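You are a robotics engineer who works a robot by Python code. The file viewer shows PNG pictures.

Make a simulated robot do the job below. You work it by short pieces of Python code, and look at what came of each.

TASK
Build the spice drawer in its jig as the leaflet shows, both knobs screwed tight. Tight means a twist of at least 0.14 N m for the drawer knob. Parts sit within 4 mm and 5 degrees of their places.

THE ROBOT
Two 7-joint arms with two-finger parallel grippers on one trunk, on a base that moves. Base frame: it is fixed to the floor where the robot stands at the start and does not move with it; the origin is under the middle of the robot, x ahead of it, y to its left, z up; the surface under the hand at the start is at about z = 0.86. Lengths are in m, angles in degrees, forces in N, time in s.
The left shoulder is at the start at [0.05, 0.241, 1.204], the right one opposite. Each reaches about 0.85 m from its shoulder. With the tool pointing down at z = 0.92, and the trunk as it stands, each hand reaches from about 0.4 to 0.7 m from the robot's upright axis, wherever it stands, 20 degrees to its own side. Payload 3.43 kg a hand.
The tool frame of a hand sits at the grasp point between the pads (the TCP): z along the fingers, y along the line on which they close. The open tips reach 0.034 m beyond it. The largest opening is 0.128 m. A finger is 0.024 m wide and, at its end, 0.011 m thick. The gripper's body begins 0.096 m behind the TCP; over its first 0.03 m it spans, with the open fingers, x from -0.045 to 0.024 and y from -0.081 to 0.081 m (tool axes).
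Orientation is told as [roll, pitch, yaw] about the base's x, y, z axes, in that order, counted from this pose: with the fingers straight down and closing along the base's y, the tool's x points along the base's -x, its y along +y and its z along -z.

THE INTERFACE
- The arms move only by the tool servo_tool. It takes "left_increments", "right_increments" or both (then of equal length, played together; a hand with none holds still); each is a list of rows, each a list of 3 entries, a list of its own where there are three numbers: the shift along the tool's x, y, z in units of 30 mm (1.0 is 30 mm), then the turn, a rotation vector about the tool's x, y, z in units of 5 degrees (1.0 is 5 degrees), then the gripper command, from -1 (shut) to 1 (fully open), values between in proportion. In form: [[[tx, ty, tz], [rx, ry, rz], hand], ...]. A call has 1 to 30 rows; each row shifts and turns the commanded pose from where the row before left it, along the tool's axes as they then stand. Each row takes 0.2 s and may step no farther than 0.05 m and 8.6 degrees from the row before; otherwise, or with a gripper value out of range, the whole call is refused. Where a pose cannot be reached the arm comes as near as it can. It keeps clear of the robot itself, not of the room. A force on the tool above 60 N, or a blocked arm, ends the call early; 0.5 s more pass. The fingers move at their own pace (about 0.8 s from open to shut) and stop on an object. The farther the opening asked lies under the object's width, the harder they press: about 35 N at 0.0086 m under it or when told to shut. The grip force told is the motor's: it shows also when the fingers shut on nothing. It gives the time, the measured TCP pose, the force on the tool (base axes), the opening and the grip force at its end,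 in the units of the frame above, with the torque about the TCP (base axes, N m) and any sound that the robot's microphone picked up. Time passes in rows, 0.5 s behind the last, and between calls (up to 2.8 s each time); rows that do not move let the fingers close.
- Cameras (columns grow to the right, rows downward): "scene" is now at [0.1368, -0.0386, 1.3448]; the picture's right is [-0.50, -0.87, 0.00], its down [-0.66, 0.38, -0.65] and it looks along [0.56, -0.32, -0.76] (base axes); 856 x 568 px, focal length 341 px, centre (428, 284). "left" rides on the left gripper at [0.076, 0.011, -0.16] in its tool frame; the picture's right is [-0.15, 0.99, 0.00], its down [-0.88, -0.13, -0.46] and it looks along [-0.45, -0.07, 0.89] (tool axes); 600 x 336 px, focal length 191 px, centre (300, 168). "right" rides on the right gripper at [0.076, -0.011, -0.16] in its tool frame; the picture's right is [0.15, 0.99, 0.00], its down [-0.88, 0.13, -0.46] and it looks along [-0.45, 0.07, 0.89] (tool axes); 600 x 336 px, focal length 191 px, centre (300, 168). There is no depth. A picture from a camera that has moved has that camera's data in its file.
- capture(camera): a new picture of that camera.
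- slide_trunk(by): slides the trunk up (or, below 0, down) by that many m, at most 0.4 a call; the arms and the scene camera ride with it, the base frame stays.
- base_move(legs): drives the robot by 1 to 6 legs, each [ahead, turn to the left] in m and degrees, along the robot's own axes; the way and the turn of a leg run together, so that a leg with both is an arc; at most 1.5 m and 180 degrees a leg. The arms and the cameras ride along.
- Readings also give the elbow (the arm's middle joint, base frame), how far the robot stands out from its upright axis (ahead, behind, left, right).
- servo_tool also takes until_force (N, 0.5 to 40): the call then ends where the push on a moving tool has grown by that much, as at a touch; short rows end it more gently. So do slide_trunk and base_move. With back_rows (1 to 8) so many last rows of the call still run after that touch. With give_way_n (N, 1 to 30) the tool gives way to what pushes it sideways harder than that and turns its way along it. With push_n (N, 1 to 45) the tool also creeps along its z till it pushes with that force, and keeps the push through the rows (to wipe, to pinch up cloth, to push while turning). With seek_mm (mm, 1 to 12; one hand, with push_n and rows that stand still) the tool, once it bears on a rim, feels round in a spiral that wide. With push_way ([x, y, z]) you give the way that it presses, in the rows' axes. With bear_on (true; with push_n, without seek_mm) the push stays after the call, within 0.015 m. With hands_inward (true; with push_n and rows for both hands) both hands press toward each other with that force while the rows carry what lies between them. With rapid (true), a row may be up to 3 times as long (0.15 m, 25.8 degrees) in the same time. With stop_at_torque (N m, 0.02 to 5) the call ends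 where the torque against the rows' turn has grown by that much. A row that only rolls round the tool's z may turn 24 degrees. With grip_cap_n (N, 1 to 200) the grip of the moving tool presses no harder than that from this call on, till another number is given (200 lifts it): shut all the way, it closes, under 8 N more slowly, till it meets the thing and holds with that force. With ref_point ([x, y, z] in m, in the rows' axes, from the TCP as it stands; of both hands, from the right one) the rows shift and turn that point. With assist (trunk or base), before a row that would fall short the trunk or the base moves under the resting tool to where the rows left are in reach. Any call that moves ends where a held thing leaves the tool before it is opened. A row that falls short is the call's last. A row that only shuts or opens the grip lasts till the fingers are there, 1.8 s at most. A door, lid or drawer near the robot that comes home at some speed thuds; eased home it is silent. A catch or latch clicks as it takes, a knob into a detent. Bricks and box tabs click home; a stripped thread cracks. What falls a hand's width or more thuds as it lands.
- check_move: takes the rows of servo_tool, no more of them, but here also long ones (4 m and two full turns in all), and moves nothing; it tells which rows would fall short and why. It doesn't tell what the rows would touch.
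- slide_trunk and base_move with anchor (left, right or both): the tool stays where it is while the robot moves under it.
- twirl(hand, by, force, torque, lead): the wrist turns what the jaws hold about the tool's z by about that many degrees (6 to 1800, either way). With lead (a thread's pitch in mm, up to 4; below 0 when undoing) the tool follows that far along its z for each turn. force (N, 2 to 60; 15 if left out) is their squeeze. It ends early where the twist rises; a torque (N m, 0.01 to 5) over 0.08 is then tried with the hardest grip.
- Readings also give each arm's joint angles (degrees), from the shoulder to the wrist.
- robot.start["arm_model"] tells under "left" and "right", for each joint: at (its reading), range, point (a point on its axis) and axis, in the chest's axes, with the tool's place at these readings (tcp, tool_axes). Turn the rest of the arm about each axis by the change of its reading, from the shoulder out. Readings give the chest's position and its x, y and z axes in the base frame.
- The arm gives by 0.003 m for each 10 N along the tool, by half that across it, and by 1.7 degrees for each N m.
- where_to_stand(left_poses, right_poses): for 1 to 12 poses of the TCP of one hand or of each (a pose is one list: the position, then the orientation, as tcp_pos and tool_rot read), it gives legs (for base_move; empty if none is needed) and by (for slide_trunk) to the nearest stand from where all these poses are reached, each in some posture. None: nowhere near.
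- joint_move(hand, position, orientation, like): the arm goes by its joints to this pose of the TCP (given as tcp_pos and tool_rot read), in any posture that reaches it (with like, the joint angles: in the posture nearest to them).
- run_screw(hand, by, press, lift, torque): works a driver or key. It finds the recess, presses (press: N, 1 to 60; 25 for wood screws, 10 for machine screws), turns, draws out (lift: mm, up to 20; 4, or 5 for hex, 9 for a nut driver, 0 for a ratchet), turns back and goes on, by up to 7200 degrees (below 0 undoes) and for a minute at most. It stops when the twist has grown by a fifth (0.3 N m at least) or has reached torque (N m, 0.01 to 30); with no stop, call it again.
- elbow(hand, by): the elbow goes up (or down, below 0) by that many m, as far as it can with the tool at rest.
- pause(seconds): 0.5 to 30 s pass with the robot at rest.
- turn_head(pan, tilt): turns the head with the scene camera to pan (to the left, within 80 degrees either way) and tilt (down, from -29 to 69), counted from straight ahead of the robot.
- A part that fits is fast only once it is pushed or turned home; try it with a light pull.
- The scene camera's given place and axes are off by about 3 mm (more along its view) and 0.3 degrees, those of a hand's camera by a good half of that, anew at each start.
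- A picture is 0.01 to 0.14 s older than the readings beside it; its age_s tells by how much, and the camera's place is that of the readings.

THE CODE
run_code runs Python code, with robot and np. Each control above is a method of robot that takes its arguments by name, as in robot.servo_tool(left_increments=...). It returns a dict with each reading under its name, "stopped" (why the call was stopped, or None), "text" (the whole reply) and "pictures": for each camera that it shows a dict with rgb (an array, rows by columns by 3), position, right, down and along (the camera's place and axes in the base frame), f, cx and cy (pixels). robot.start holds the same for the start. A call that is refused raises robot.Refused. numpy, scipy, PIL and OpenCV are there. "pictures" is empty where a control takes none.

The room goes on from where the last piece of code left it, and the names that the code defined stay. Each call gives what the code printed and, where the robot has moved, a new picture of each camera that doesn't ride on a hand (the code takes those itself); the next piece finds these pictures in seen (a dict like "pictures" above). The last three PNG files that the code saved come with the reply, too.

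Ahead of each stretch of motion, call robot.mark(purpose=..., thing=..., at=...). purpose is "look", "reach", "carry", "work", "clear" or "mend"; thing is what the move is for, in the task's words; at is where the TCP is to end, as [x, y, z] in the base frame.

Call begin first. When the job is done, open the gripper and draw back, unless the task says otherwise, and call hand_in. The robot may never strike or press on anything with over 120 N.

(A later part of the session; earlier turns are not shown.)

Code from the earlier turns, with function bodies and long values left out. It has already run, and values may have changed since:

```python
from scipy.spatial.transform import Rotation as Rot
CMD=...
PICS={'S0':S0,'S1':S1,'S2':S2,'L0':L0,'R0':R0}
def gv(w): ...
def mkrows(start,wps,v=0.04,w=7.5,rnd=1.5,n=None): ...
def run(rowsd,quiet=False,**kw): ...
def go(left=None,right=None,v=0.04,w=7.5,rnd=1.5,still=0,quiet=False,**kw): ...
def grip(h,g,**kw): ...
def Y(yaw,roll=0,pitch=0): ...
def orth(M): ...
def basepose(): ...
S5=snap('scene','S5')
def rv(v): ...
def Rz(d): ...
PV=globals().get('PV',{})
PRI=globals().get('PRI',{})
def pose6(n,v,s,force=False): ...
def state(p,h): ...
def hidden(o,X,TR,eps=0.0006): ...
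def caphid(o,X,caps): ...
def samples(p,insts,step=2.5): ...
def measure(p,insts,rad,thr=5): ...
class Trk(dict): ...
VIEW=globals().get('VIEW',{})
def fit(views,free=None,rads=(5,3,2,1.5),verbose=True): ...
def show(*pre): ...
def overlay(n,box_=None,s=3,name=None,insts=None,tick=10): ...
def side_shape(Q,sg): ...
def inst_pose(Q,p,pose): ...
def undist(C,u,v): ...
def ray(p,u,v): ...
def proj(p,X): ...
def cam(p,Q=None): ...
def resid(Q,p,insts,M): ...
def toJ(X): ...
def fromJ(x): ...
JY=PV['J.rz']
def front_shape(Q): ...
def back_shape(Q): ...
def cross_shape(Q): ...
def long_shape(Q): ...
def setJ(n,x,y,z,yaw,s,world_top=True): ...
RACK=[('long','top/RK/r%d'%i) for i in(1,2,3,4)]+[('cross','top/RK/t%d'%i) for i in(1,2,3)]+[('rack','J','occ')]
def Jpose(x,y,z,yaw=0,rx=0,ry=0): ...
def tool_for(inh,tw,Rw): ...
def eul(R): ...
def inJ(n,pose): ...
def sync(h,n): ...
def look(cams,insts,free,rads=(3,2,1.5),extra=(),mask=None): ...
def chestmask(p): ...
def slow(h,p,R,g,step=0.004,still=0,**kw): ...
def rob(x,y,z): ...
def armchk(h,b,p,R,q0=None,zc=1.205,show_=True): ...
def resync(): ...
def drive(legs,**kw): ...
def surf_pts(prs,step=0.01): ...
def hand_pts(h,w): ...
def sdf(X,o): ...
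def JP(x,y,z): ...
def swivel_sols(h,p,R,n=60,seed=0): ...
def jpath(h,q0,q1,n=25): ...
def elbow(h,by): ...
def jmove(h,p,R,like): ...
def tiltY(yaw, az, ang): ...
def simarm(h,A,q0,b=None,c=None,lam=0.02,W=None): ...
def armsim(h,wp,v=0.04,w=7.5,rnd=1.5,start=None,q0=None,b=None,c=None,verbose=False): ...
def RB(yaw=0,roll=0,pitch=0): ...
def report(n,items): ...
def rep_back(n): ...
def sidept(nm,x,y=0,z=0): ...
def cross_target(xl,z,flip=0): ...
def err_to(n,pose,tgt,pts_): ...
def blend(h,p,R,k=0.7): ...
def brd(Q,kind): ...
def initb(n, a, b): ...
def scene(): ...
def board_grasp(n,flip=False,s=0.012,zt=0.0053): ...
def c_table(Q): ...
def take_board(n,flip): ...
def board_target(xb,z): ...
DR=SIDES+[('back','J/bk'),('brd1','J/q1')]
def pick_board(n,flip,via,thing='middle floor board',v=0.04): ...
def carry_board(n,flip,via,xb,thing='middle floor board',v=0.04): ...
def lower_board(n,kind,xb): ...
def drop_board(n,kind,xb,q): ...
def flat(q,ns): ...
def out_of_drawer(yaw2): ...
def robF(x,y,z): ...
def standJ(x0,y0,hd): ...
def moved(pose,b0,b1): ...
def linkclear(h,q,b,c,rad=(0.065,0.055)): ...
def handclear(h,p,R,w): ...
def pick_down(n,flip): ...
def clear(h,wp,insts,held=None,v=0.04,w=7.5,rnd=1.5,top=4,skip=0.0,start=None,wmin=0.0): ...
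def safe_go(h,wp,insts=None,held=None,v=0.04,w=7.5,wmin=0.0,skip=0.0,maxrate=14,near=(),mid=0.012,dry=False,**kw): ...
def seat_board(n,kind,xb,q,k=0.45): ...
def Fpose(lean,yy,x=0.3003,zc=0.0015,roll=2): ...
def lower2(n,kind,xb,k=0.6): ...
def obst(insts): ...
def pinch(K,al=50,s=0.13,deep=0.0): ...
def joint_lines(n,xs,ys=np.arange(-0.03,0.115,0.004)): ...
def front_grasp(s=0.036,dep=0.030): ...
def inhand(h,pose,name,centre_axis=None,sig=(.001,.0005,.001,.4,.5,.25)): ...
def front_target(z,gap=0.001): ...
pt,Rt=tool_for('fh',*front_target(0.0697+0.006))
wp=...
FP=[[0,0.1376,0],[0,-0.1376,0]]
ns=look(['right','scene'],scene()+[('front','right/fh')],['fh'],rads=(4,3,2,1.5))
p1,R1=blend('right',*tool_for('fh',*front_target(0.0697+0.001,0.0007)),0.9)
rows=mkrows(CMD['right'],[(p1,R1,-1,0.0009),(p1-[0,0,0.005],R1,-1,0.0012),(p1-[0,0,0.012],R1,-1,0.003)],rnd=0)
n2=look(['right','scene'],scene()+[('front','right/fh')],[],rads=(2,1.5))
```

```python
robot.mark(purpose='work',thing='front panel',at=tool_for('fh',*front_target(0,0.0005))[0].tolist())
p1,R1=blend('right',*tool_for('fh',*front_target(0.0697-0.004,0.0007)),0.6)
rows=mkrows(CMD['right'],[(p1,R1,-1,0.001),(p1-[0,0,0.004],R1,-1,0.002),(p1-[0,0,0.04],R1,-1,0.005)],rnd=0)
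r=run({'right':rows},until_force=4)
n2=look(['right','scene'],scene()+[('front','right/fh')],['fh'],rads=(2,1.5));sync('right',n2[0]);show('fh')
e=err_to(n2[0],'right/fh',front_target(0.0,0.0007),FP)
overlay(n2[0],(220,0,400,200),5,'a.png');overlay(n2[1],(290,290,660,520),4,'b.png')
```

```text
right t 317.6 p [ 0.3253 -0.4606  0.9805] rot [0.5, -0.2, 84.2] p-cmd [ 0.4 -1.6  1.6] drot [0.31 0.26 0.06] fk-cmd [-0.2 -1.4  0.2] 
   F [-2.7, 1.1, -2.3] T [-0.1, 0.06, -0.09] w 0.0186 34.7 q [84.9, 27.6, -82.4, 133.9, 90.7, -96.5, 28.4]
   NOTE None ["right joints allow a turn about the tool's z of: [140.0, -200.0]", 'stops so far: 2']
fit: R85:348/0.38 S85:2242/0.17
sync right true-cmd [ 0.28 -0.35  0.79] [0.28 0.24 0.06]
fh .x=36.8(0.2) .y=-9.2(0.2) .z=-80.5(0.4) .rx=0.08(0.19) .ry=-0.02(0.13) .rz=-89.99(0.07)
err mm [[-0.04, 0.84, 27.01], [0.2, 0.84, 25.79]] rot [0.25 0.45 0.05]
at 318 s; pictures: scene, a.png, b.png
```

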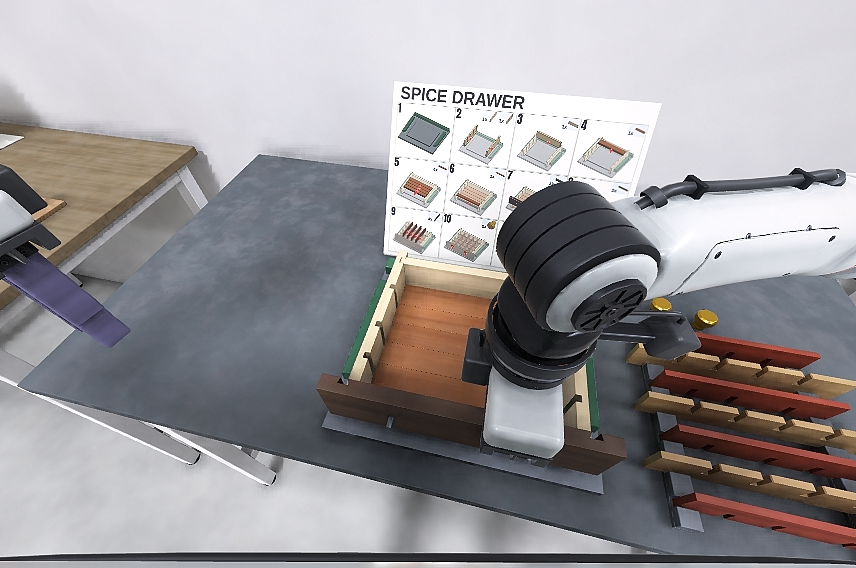

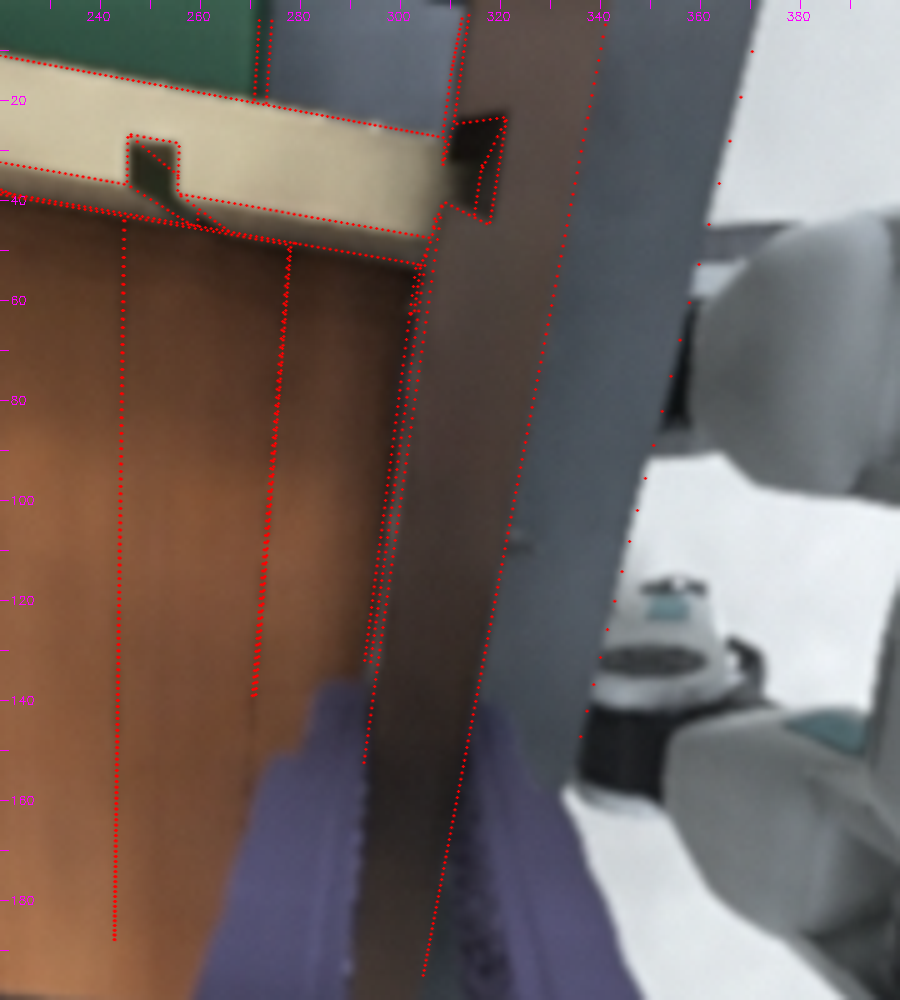

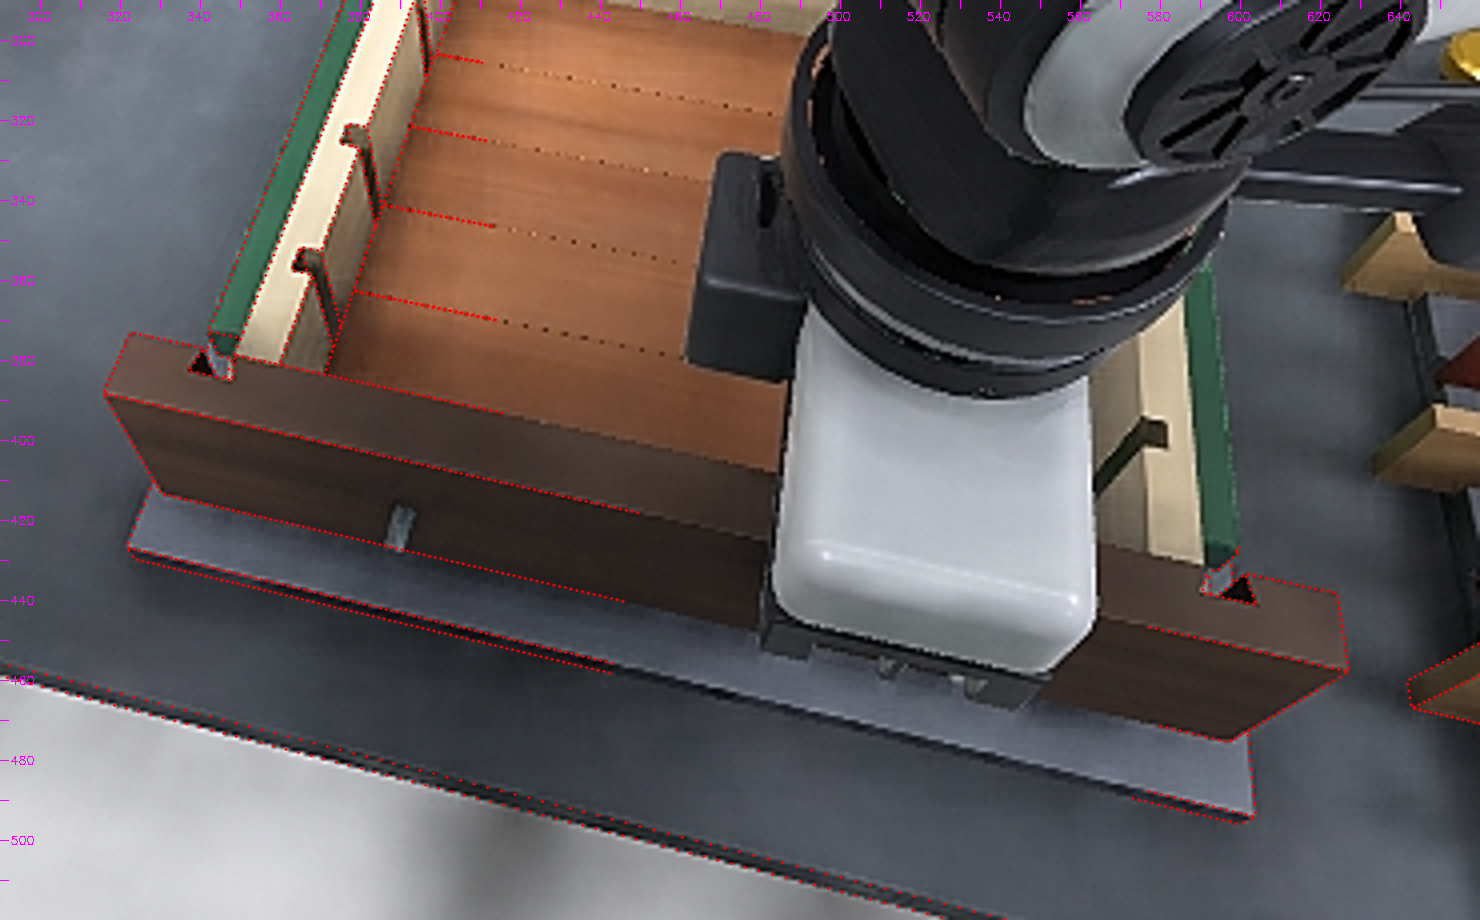

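```python
PV['fh.x']=0.0362
p1,R1=blend('right',*tool_for('fh',*front_target(0.022,0.0009)),0.8)
rows=mkrows(CMD['right'],[(p1,R1,-1,0.002),(p1-[0,0,0.018],R1,-1,0.004),(p1-[0,0,0.025],R1,-1,0.0015)],rnd=0)
r=run({'right':rows},until_force=7)
n2=look(['right','scene'],scene()+[('front','right/fh')],['fh'],rads=(2,1.5));sync('right',n2[0]);show('fh')
e=err_to(n2[0],'right/fh',front_target(0.0,0.0007),FP)
overlay(n2[0],(220,0,400,200),5,'a.png');overlay(n2[1],(290,290,660,520),4,'b.png')
```

```text
right t 320.6 p [ 0.3238 -0.4597  0.953 ] rot [0.1, -0.1, 84.1] p-cmd [-0.6 -0.5  2.7] drot [ 0.12 -0.02 -0.07] fk-cmd [-1.1 -1.2  2.6] 
   F [-0.1, -0.9, -2.4] T [-0.03, -0.01, -0.02] w 0.0186 34.8 q [82.0, 27.6, -85.9, 134.4, 85.1, -95.1, 28.7]
   NOTE stopped in row 12 (right hand): the force on the tool changed by as much as was asked; the commanded pose now lies on the row's line, as far along as the tool got ["right joints allow a turn about the tool's z of: [140.0, -200.0]", 'stops so far: 2', "stopped in row 12 (right hand): the force on the tool changed by as much as was asked; the commanded pose now lies on the row's line, as far along as the tool got"]
fit: R86:330/0.47 S86:2209/0.17
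sync right true-cmd [-0.16  0.36  0.45] [-0.01 -0.11  0.09]
fh .x=36.7(0.2) .y=-9.2(0.2) .z=-80.3(0.4) .rx=0.02(0.21) .ry=0.06(0.13) .rz=-89.97(0.07)
err mm [[-0.88, 0.43, 0.7], [-0.64, 0.44, 0.17]] rot [0.11 0.05 0.05]
at 321 s; pictures: scene, a.png, b.png
```

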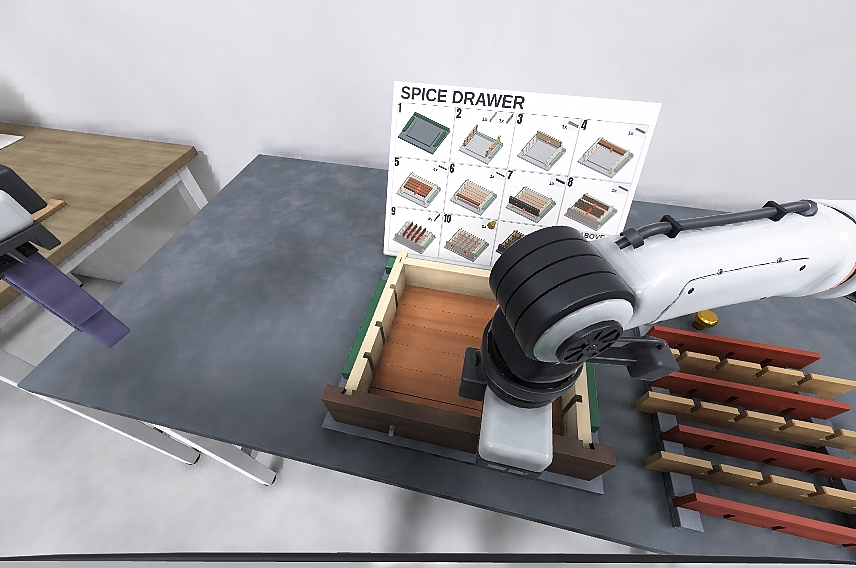

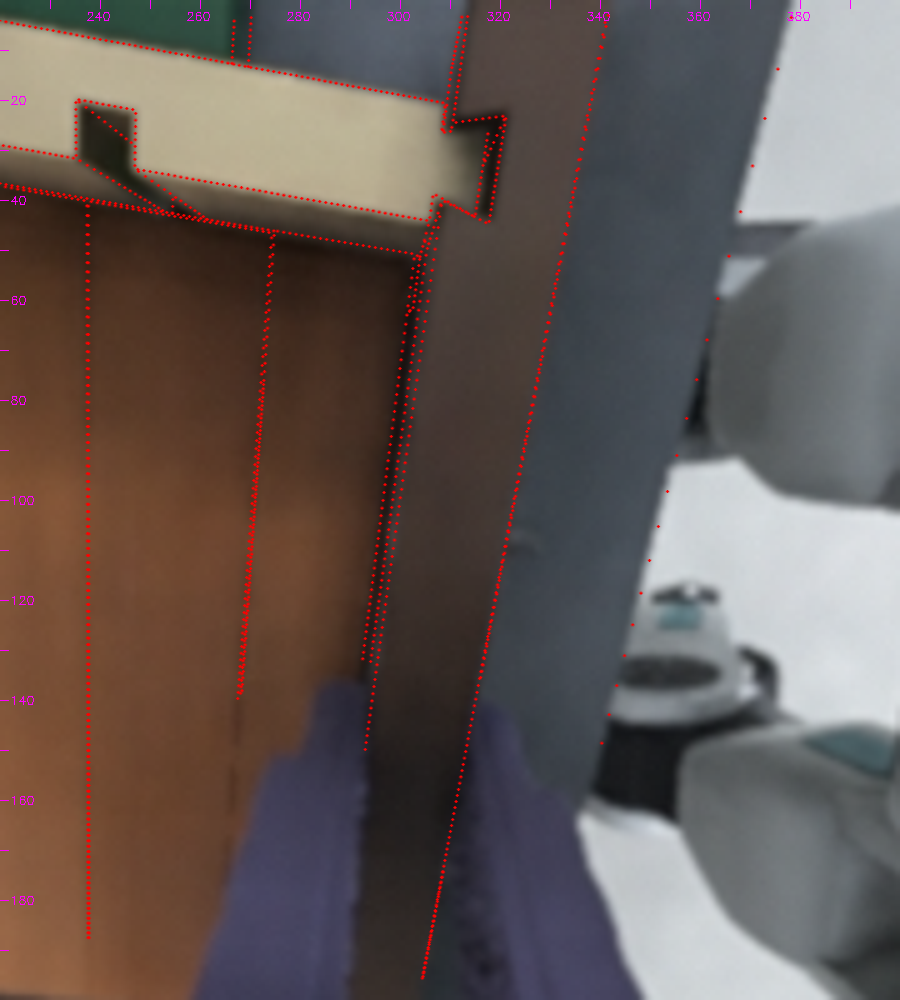

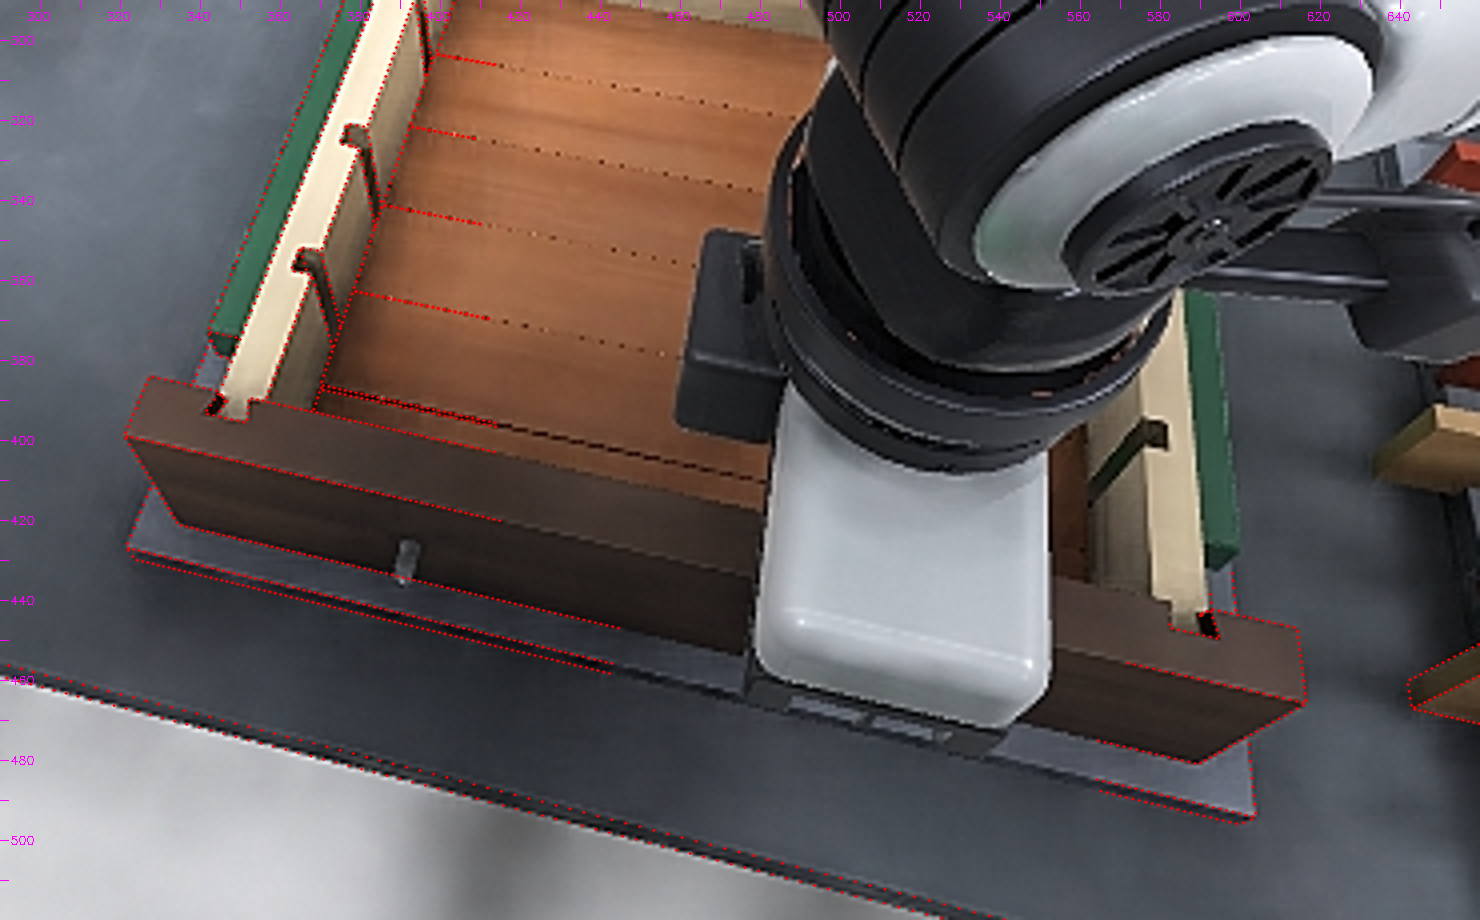

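```python
tt,Rc=CMD['right'][:2]
r=slow('right',tt+Rz(JY)@[0.0011,0,-0.0003],Rc,-1,step=0.0006,until_force=4,quiet=True);print(r['right_force'])
tt,Rc=CMD['right'][:2];robot.mark(purpose='clear',thing='front panel',at=JP(-0.17,-0.06,1.015).tolist())
r=grip('right',gv(0.028),quiet=True);print(r['right_grip_width'],r['right_force'])
pose6('fr',[-0.2506,0.0003,0,0,0,0],[.001,.001,.001,.3,.4,.3],True);DR.append(('front','J/fr'))
g0=CMD['right'][2];gl=CMD['left'][2]
wr=[(tt+[0,0,0.042],Rc,g0,0.016),(JP(-0.17,-0.06,1.015),Y(JY+100),gv(0.024))]
wl=[(rob(0.26,0.43,1.05),RB(-10),gl)]
safe_go('right',wr,skip=0.35,dry=True);safe_go('left',wl,dry=True)
r=go(left=wl,right=wr,quiet=True)
ns=look(['scene','right'],scene(),['fr','q6','sL','sR']);show('fr');show('sL');show('sR');overlay(ns[0],(290,240,660,520),4,'b.png')
robot.mark(purpose='reach',thing='cross divider',at=JP(-0.086,-0.412,0.928).tolist())
r=drive([[0,-15-(basepose()[2]-JY)]]);print(r['stopped'],toJ(np.r_[basepose()[:2],0]),basepose()[2]-JY)
ns=look(['scene','right'],scene(),[]);sync('right',ns[1]);overlay(ns[0],None,2,'a.png')
```

```text
[-0.6, 0.6, -0.9]
0.0278 [0.2, -1.3, -0.1]
clear hand [(4, 'front:fr0', 0.12), (52, 'brd6:q60', 0.0), (53, 'brd:q50', 0.0), (64, 'jig:J1', 0.0)]
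sim right rows 6 err 0.0 rate [ 2  4  2  5  3  1 13] margin [ 82  50  61  10  70  15 143] end [  88   36  -78  122   94 -100   -1]
Traceback (most recent call last):
  File "code126", line 10, in <module>
    safe_go('right',wr,skip=0.35,dry=True);safe_go('left',wl,dry=True)
    ~~~~~~~^^^^^^^^^^^^^^^^^^^^^^^^^^^^^^^
  File "code89", line 29, in safe_go
    if bad or not c.startswith('every') or Q[:,7].max()>1 or rate>maxrate: raise RuntimeError('path not taken: '+c+' rate %.0f'%rate+' '+str(bad))
                                                                           ^^^^^^^^^^^^^^^^^^^^^^^^^^^^^^^^^^^^^^^^^^^^^^^^^^^^^^^^^^^^^^^^^^^^^^^
RuntimeError: path not taken: every row is in reach rate 13 [(('hand', 'front:fr0'), np.float64(4.3), 0.12)]
at 322 s; pictures: scene
```

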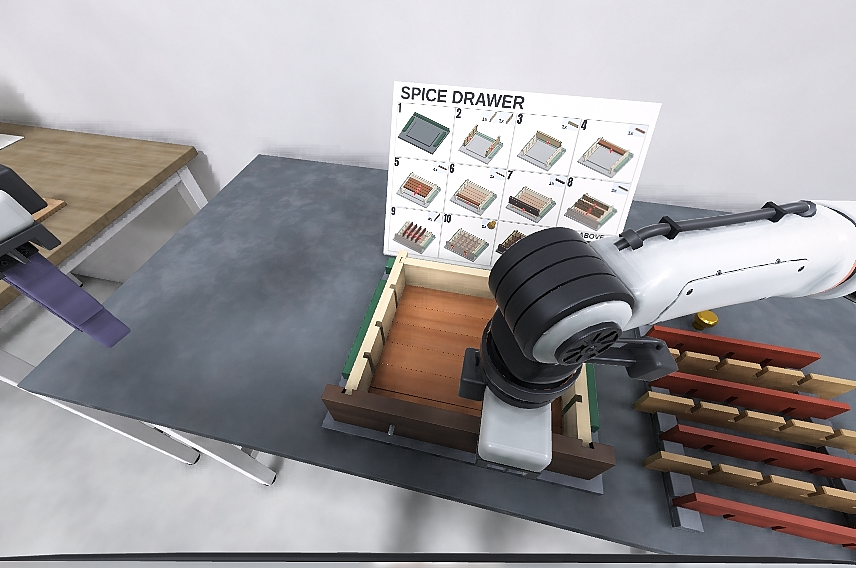

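```python
wr=[(tt+[0,0,0.058],Rc,g0,0.02),(JP(-0.18,-0.06,1.02),Y(JY+98),gv(0.024),0.03)]
res=clear('right',wr,scene(),skip=0.5)
assert min(d for d,s in res.values())>0.012
safe_go('right',wr,near=('fr',),dry=True);safe_go('left',wl,dry=True)
r=go(left=wl,right=wr,quiet=True)
ns=look(['scene','right'],scene(),['fr','sL','sR']);show('fr');show('sL');show('sR');overlay(ns[0],(290,240,660,520),4,'b.png')
robot.mark(purpose='reach',thing='cross divider',at=JP(-0.086,-0.412,0.928).tolist())
r=drive([[0,-15-(basepose()[2]-JY)]]);print(r['stopped'],toJ(np.r_[basepose()[:2],0]),basepose()[2]-JY)
ns=look(['scene','right'],scene(),[]);sync('right',ns[1]);overlay(ns[0],None,2,'a.png')
```

```text
clear hand [(23, 'front:fr0', 0.0), (71, 'sideR:sR0', 0.97), (83, 'brd6:q60', 0.0), (83, 'brd:q50', 0.0)]
clear hand [(4, 'front:fr0', 0.0), (28, 'brd6:q60', 0.0), (30, 'brd:q50', 0.0), (40, 'jig:J1', 0.0)]
sim right rows 7 err 0.0 rate [ 2  4  3  4  4  1 10] margin [ 82  50  61  10  68  14 143] end [  88   36  -77  124   95 -101    3]
clear hand [(161, 'table:TB0', 0.81), (208, 'front:fr0', 0.0), (229, 'sideL:sL0', 0.0), (237, 'jig:J3', 0.0)]
sim left rows 5 err 0.0 rate [0 9 1 3 1 1 2] margin [ 75  44  73  15  61   8 149] end [  93  103  -74  129  102 -105   17]
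fit: S87:3216/0.17 R87:432/0.51
fr .x=-251.1(0.1) .y=0.8(0.1) .z=0.6(0.3) .rx=-0.03(0.15) .ry=0.06(0.12) .rz=0.02(0.05)
sL 0.x=777.1(0.2) 0.y=-774.4(0.2) 0.z=0.0(0.0) 0.rx=0.00(0.00) 0.ry=0.00(0.00) 0.rz=84.00(0.07) h.x=130.6(0.3) h.y=0.2(0.2) h.z=-69.7(0.8) h.rx=0.04(0.11) h.ry=-0.39(0.17) h.rz=0.01(0.06) .x=-0.7(0.2) .y=137.6(0.2) .z=0.0(0.0) .rx=0.00(0.00) .ry=0.00(0.00) .rz=-0.09(0.07)
sR 0.x=359.0(0.1) 0.y=64.1(0.1) 0.z=0.0(0.0) 0.rx=0.00(0.00) 0.ry=0.00(0.00) 0.rz=84.09(0.03) h.x=-113.4(0.2) h.y=0.1(0.1) h.z=-69.3(0.4) h.rx=0.03(0.06) h.ry=0.01(0.12) h.rz=180.06(0.03) .x=-0.7(0.2) .y=-137.9(0.3) .z=0.0(0.0) .rx=0.00(0.00) .ry=0.00(0.00) .rz=-0.19(0.09)
base [  0.0474  -0.4166 -20.6   ] T [-0.2155 -0.6628] -14.600000000000001 stands [0.406, 0.28, 0.609, 0.469] chest [0.0499, -0.4169, 1.2015]
left t 325.9 p [ 0.4472 -0.1052  1.0474] rot [-0.1, -0.3, -31.1] p-cmd [ 0.8 -0.3 -0.4] drot [0. 0. 0.] fk-cmd [-0.8  0.3  0.4] 
   F [-0.6, -0.3, 0.5] T [-0.03, -0.02, 0.03] w 0.0346 0.1 q [91.4, 104.2, -72.9, 129.7, 101.9, -104.0, 16.6]
right t 325.9 p [ 0.3284 -0.6412  1.0202] rot [-0.2, 0.3, 64.6] p-cmd [0.4 0.5 0.5] drot [0. 0. 0.] fk-cmd [-0.4 -0.5 -0.5] 
   F [-0.7, -0.5, 0.1] T [-0.02, 0.02, 0.01] w 0.0246 0.2 q [87.6, 35.6, -76.4, 124.3, 95.1, -101.4, 3.5]
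   NOTE None ['stops so far: 2']
None [-0.54   -0.0218 -0.8728] -14.755372973722144
fit: S88:2547/0.26 R88:918/0.46
sync right true-cmd [-0.14  0.45  0.06] [-0.05 -0.    0.01]
at 326 s; pictures: scene, b.png, a.png
```

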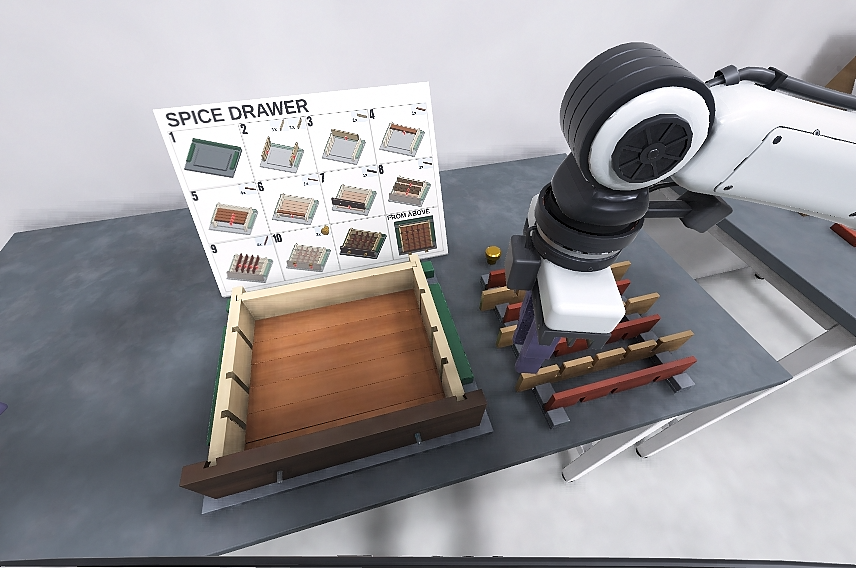

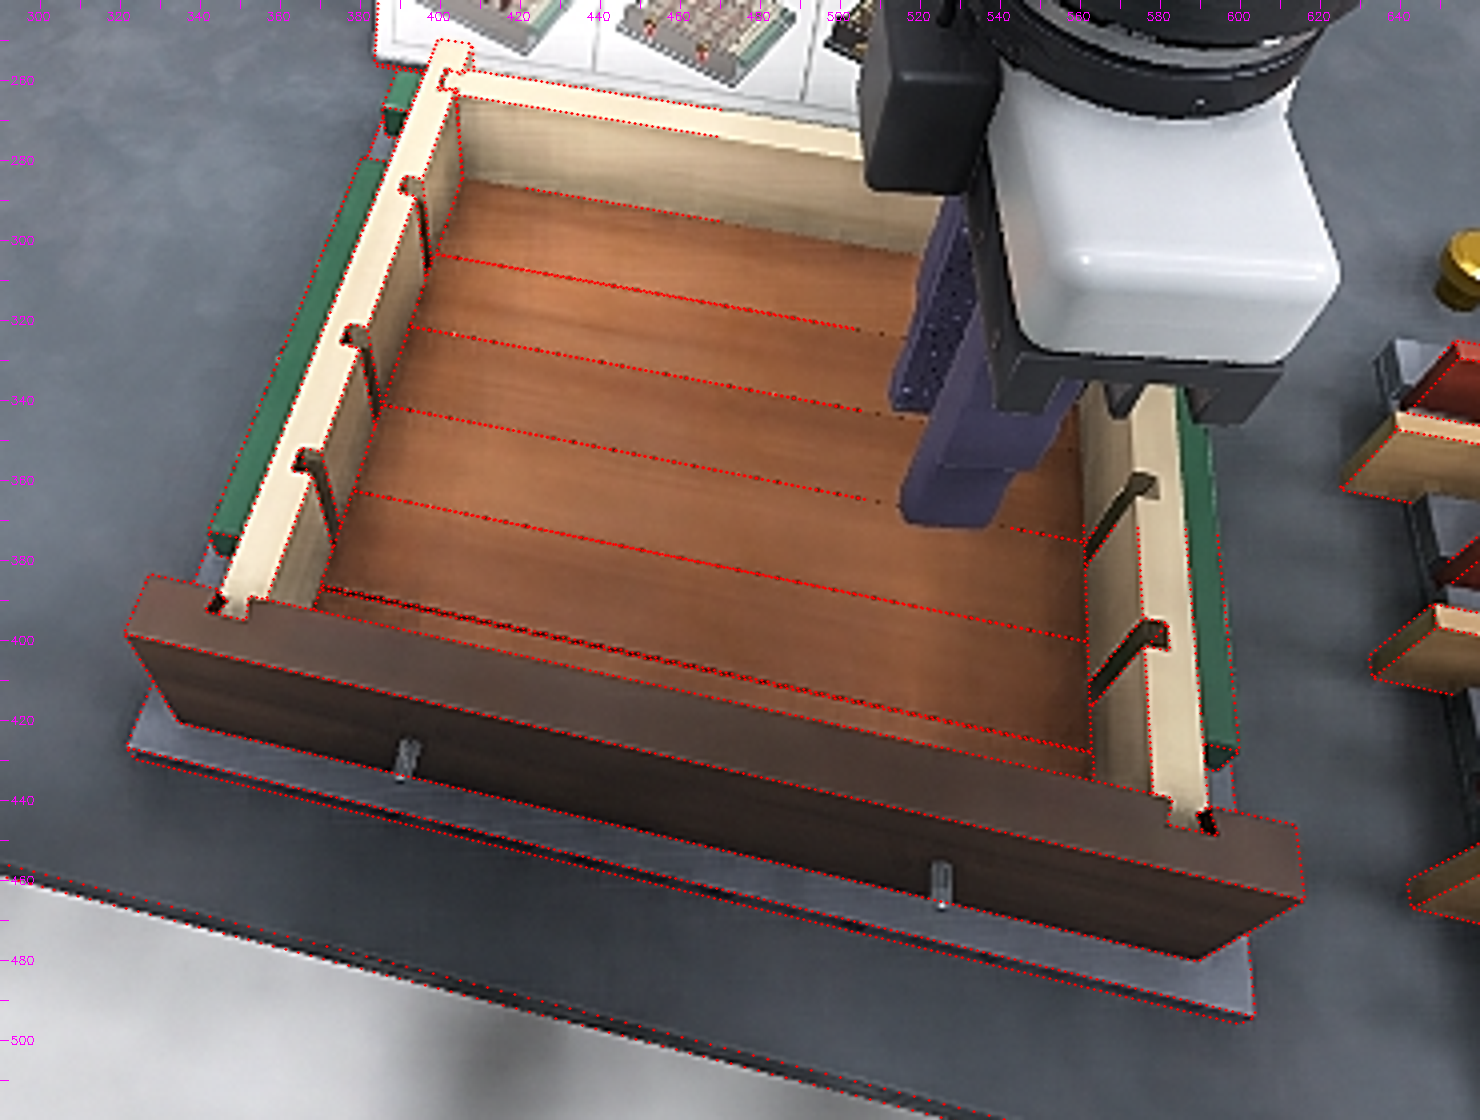

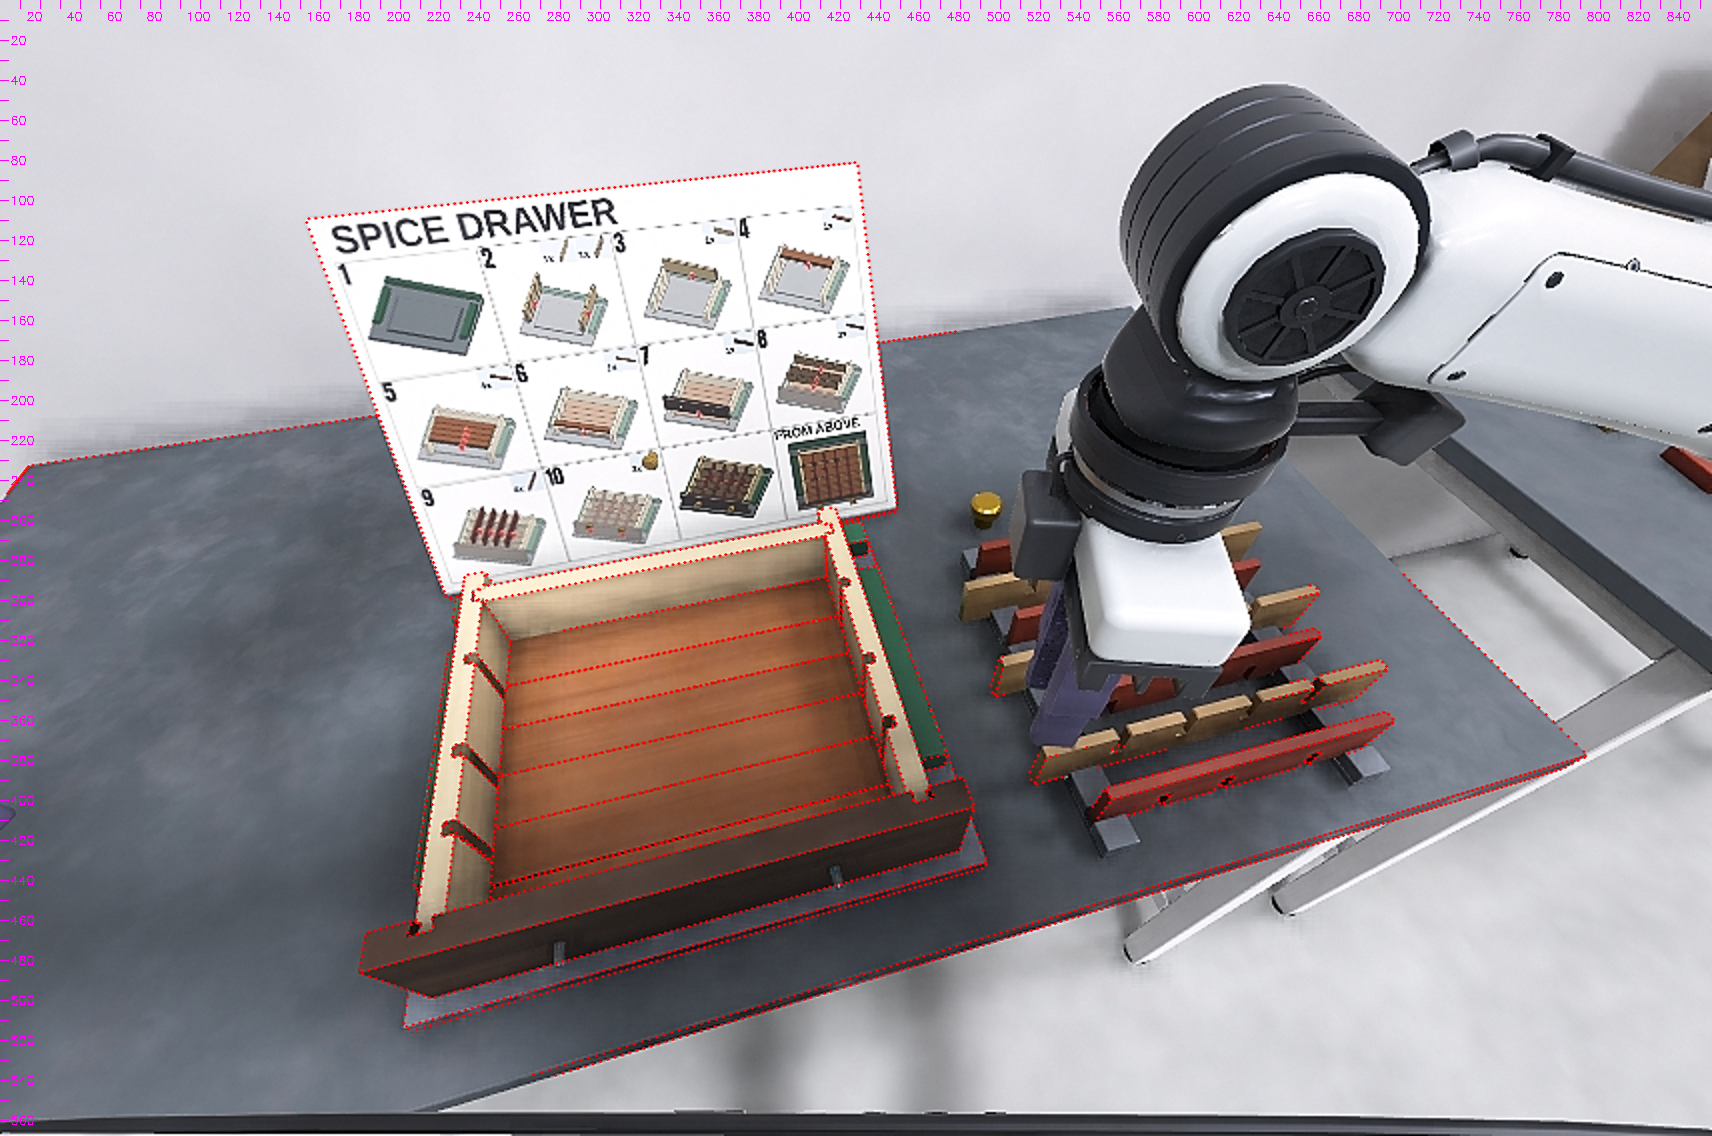

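```python
PV['fr.z']=0.0
print({k:round(PV[k],4) for k in PV if k.startswith('m_')}, {k:PRI[k] for k in PRI if k.startswith('m_scene')})
sv=dict(PV)
for n in('S88','S87','S72','S71','S60','S50'):
    VIEW[n]=[i for i in VIEW[n] if i[0] not in('card','leaf') and not(i[0]=='front' and 'f0' in i[1] and n=='S50')]
    fit([n],free=['m_scene'],rads=(2,1.5));print(n,np.round([(PV['m_scene.'+k]-sv['m_scene.'+k])*(1e3 if len(k)==1 else 1) for k in('x','y','z','rx','ry','rz')],2));PV.update(sv)
```

```text
{'m_scene.x': np.float64(0.0008), 'm_scene.y': np.float64(0.0017), 'm_scene.z': np.float64(-0.0009), 'm_scene.rx': np.float64(0.1395), 'm_scene.ry': np.float64(-0.0157), 'm_scene.rz': np.float64(-0.06), 'm_scene.f': 1.0, 'm_left.x': np.float64(0.0006), 'm_left.y': np.float64(-0.001), 'm_left.z': np.float64(-0.0014), 'm_left.rx': np.float64(0.1671), 'm_left.ry': np.float64(0.1804), 'm_left.rz': np.float64(0.0128), 'm_left.f': 1.0, 'm_right.x': np.float64(-0.0021), 'm_right.y': np.float64(0.0018), 'm_right.z': np.float64(-0.0032), 'm_right.rx': np.float64(0.0758), 'm_right.ry': np.float64(0.2262), 'm_right.rz': np.float64(0.1618), 'm_right.f': 1.0, 'm_scene.k': 0.0, 'm_left.k': 0.0, 'm_right.k': 0.0} {'m_scene.x': (0.0, 0.003), 'm_scene.y': (0.0, 0.003), 'm_scene.z': (0.0, 0.005), 'm_scene.rx': (0.0, 0.3), 'm_scene.ry': (0.0, 0.3), 'm_scene.rz': (0.0, 0.3), 'm_scene.f': (1.0, 0), 'm_scene.k': (0.0, 0)}
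fit: S88:2324/0.21
S88 [ 0.3   0.27  0.11  0.03 -0.02 -0.  ]
fit: S87:3119/0.17
S87 [-0.07  0.27 -0.01  0.02 -0.   -0.02]
fit: S72:3432/0.21
S72 [-0.42 -0.12  0.16 -0.01  0.03 -0.  ]
fit: S71:1701/0.12
S71 [ 0.18 -0.18  0.16  0.   -0.   -0.01]
fit: S60:2433/0.19
S60 [-0.43  0.63  0.52  0.05  0.02  0.04]
fit: S50:2639/0.21
S50 [-0.29  0.18  0.15  0.01  0.03 -0.01]
at 326 s; pictures: none, as the robot has not moved
```

```python
MS0={k:PV[k] for k in PV if k.startswith('m_scene')}
VIEW['S88']=scene();fit(['S88'],free=['m_scene'],rads=(2,1.5))
def div_grasp(n,s,dep=0.018):
    t,R=inst_pose(PV,S5,'top/RK/'+n);yj=Rz(JY)@np.array([0,1.,0])
    ax=R[:,1] if n[0]=='t' else R[:,0];ax=ax*np.sign(ax@yj);ax[2]=0
    return np.r_[(t+s*ax)[:2],t[2]+PV['c.H']-dep+0.034],Y(np.degrees(np.arctan2(ax[1],ax[0])))
def div_reach(n,s,via,thing,skip=0.0,near=()):
    g,Rg=div_grasp(n,s);robot.mark(purpose='reach',thing=thing,at=g.tolist());go_=gv(0.021)
    wp=via+[(g+[0,0,0.052],Rg,go_),(g+[0,0,0.02],Rg,go_,0.016),(g,Rg,go_,0.01)]
    if not near:
        res=clear('right',wp,scene(),v=0.036,skip=skip);assert min(d for d,_ in res.values())>0.004
    r=safe_go('right',wp,v=0.036,skip=skip,near=(n,'r1','r2','r3','r4','t1','t2','t3')+tuple(near))
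    ns=look(['right','scene'],scene(),[n],rads=(3,2,1.5));sync('right',ns[0]);g,Rg=div_grasp(n,s)
    print('grasp err',np.round(Rz(-JY)@(CMD['right'][0]-g)*1e3,2),np.round(np.degrees(Rot.from_matrix(CMD['right'][1]@Rg.T).as_rotvec()),2))
    return ns
ns=div_reach('t1',-0.042,[],'cross divider');overlay(ns[0],(200,0,420,200),5,'a.png')
```

```text
fit: S88:2550/0.23
clear hand [(6, 'cross:t10', 0.94), (11, 'long:r20', 0.94), (12, 'long:r10', 0.99), (24, 'rack:J1', 0.99)]
clear hand [(6, 'cross:t10', 0.94), (11, 'long:r20', 0.94), (12, 'long:r10', 0.99), (24, 'rack:J1', 0.99)]
sim right rows 12 err 0.0 rate [ 2  3  1  8  2  2 10] margin [ 82  58  66  20  69  13 106] end [ 80  42 -81  82  82 -91 -66]
right t 328.8 p [ 0.4589 -0.8513  0.9278] rot [0.0, 0.1, 83.9] p-cmd [-0.3 -0.7 -0.2] drot [-0.1   0.01 -0.26] fk-cmd [ 0.6 -0.8 -1.4] 
   F [0.0, 0.8, 0.0] T [0.02, 0.02, 0.01] w 0.0214 0.0 q [79.4, 42.0, -80.6, 81.4, 81.8, -91.1, -66.0]
   NOTE None ["right joints allow a turn about the tool's z of: [240.0, -100.0]", 'stops so far: 2']
fit: R89:568/0.44 S89:3228/0.20
sync right true-cmd [ 0.39  0.09 -0.33] [-0.16  0.08 -0.26]
grasp err [ 0.17  0.47 -0.33] [-0.16  0.08 -0.27]
at 329 s; pictures: scene, a.png
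```

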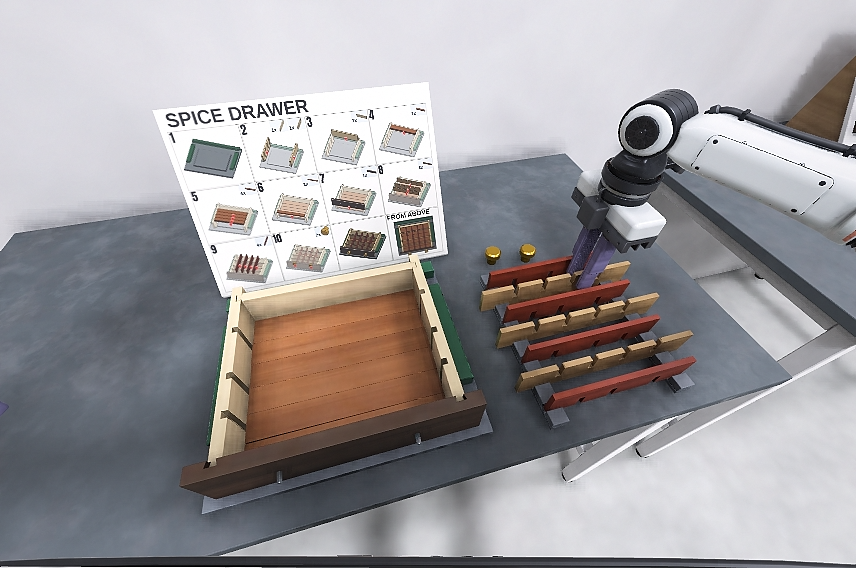

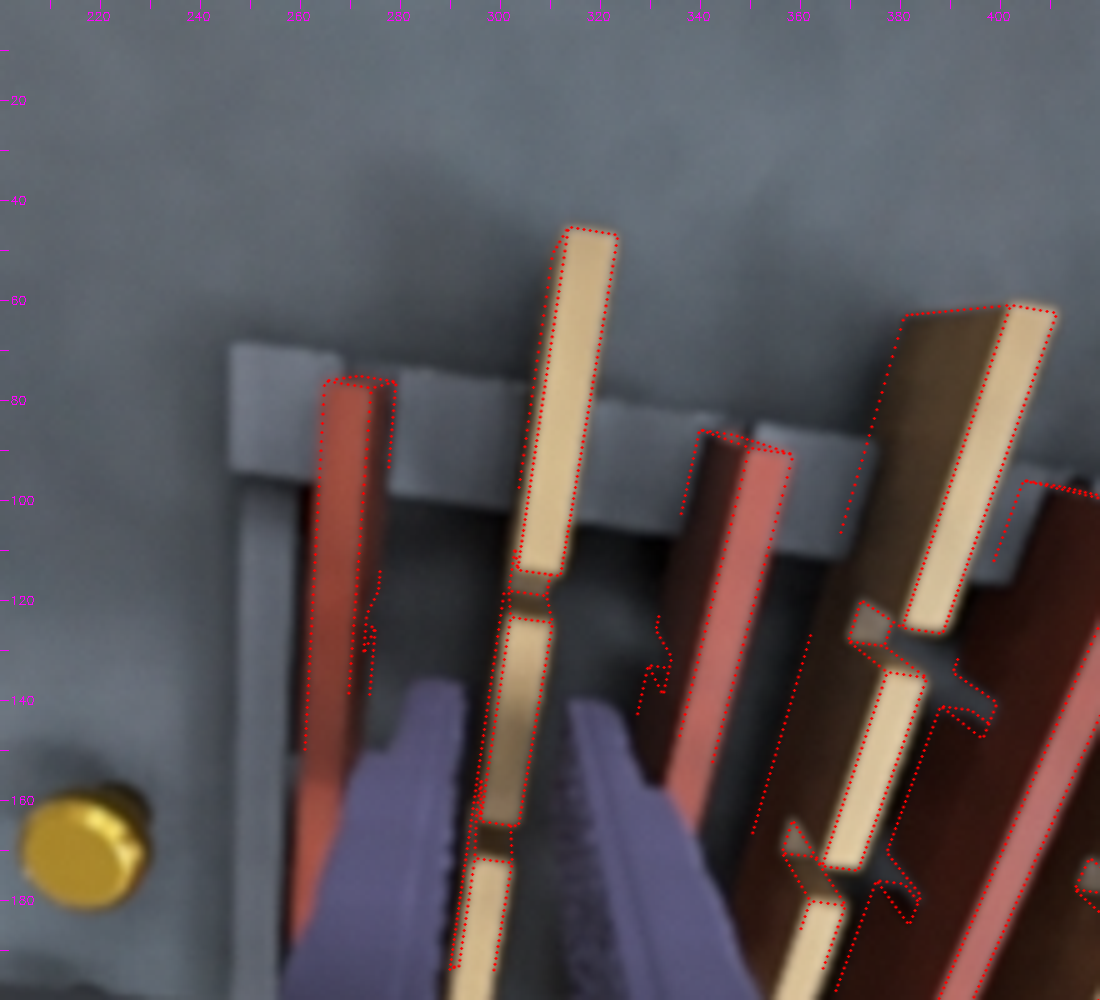

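```python
Z0=0.0695
def cross_pose(xl,z,dx=0.0,tilt=0.0,dy=0.0):
    t,R=cross_target(xl,z);return t+R@[dx,dy,0],R@rv([0,tilt,0])
CP=[[0,0.1335,0],[0,-0.1335,0]]
def div_take(n):
    r=grip('right',-1,quiet=True);print('width',r['right_grip_width'],r['right_gripper_force'],r['right_force'])
    assert abs(r['right_grip_width']-0.0075)<0.002
    d,e=inhand('right','top/RK/'+n,n);rz=round(e[2]/90)*90
    pose6(n+'h',[d[0],0,d[2],0,0,rz],[.001,.0003,.001,.4,.4,.2],True)
    RACK[:]=[i for i in RACK if not i[1].endswith('/'+n)]
def cross_carry(n,xl,mid):
    pt,Rt=tool_for(n+'h',*cross_pose(xl,Z0+0.005,-0.0015,4.5));tt,Rc=CMD['right'][:2];x,y,_=toJ(tt)
    robot.mark(purpose='carry',thing='cross divider',at=tool_for(n+'h',*cross_pose(xl,0.018))[0].tolist())
    wp=[(tt+[0,0,0.025],Rc,-1,0.012),(JP(x,y+0.02,tt[2]+0.085),Rc,-1,0.03)]+mid+[(pt+[0,0,0.014],Rt,-1),(pt,Rt,-1,0.007)]
    r=safe_go('right',wp,held=('cross',n+'h'),wmin=0.008,skip=0.2,v=0.036)
    ns=look(['right','scene'],scene()+[('cross','right/'+n+'h')],[n+'h'],rads=(3,2,1.5));show(n+'h');sync('right',ns[0])
    e=err_to(ns[0],'right/'+n+'h',cross_pose(xl,Z0+0.005,-0.0015,4.5),CP);return ns,e
div_take('t1')
ns,e=cross_carry('t1',-PV['s.g1'],[(JP(-0.08,-0.22,1.022),Y(JY+90),-1)])
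overlay(ns[0],(220,0,400,200),5,'a.png');overlay(ns[1],(170,220,500,500),4,'b.png')
```

```text
width 0.0068 35.2 [0.0, 0.5, 0.0]
in hand [ 41.71   0.29 -60.94] [  0.17  -0.07 -89.73]
clear hand [(31, 'long:r10', 0.0), (31, 'long:r20', 0.0), (45, 'sideR:sR0', 0.64), (46, 'back:bk0', 0.99)]
clear part [(5, 'sideL:sL0', 0.99), (5, 'sideR:sR0', 0.99), (28, 'long:r10', 0.0), (29, 'long:r20', 0.0)]
sim right rows 17 err 0.0 rate [3 6 1 6 2 3 5] margin [ 79  14  66  58  75  13 106] end [  89   -9  -80   62   89 -101  -33]
right t 333.6 p [ 0.5039 -0.4855  1.0098] rot [4.2, -0.4, 84.3] p-cmd [-1.6 -2.2  1.8] drot [ 0.37 -0.34  0.14] fk-cmd [-2.2 -0.9  1.3] 
   F [-0.2, 0.0, -0.6] T [-0.04, -0.02, -0.01] w 0.0068 35.6 q [88.8, -8.2, -80.0, 64.3, 88.3, -100.6, -32.5]
   NOTE None ["right joints allow a turn about the tool's z of: [200.0, -140.0]", 'stops so far: 2']
fit: R90:460/0.38 S90:2689/0.18
t1h .x=41.5(0.2) .y=0.2(0.2) .z=-60.7(0.3) .rx=-0.20(0.12) .ry=-0.06(0.24) .rz=-89.90(0.10)
sync right true-cmd [-2.23 -0.94  1.76] [ 0.38 -0.3   0.15]
err mm [[-2.78, -0.91, 2.74], [-1.52, -0.9, 1.76]] rot [ 0.21 -0.32  0.27]
at 334 s; pictures: scene, a.png, b.png
```

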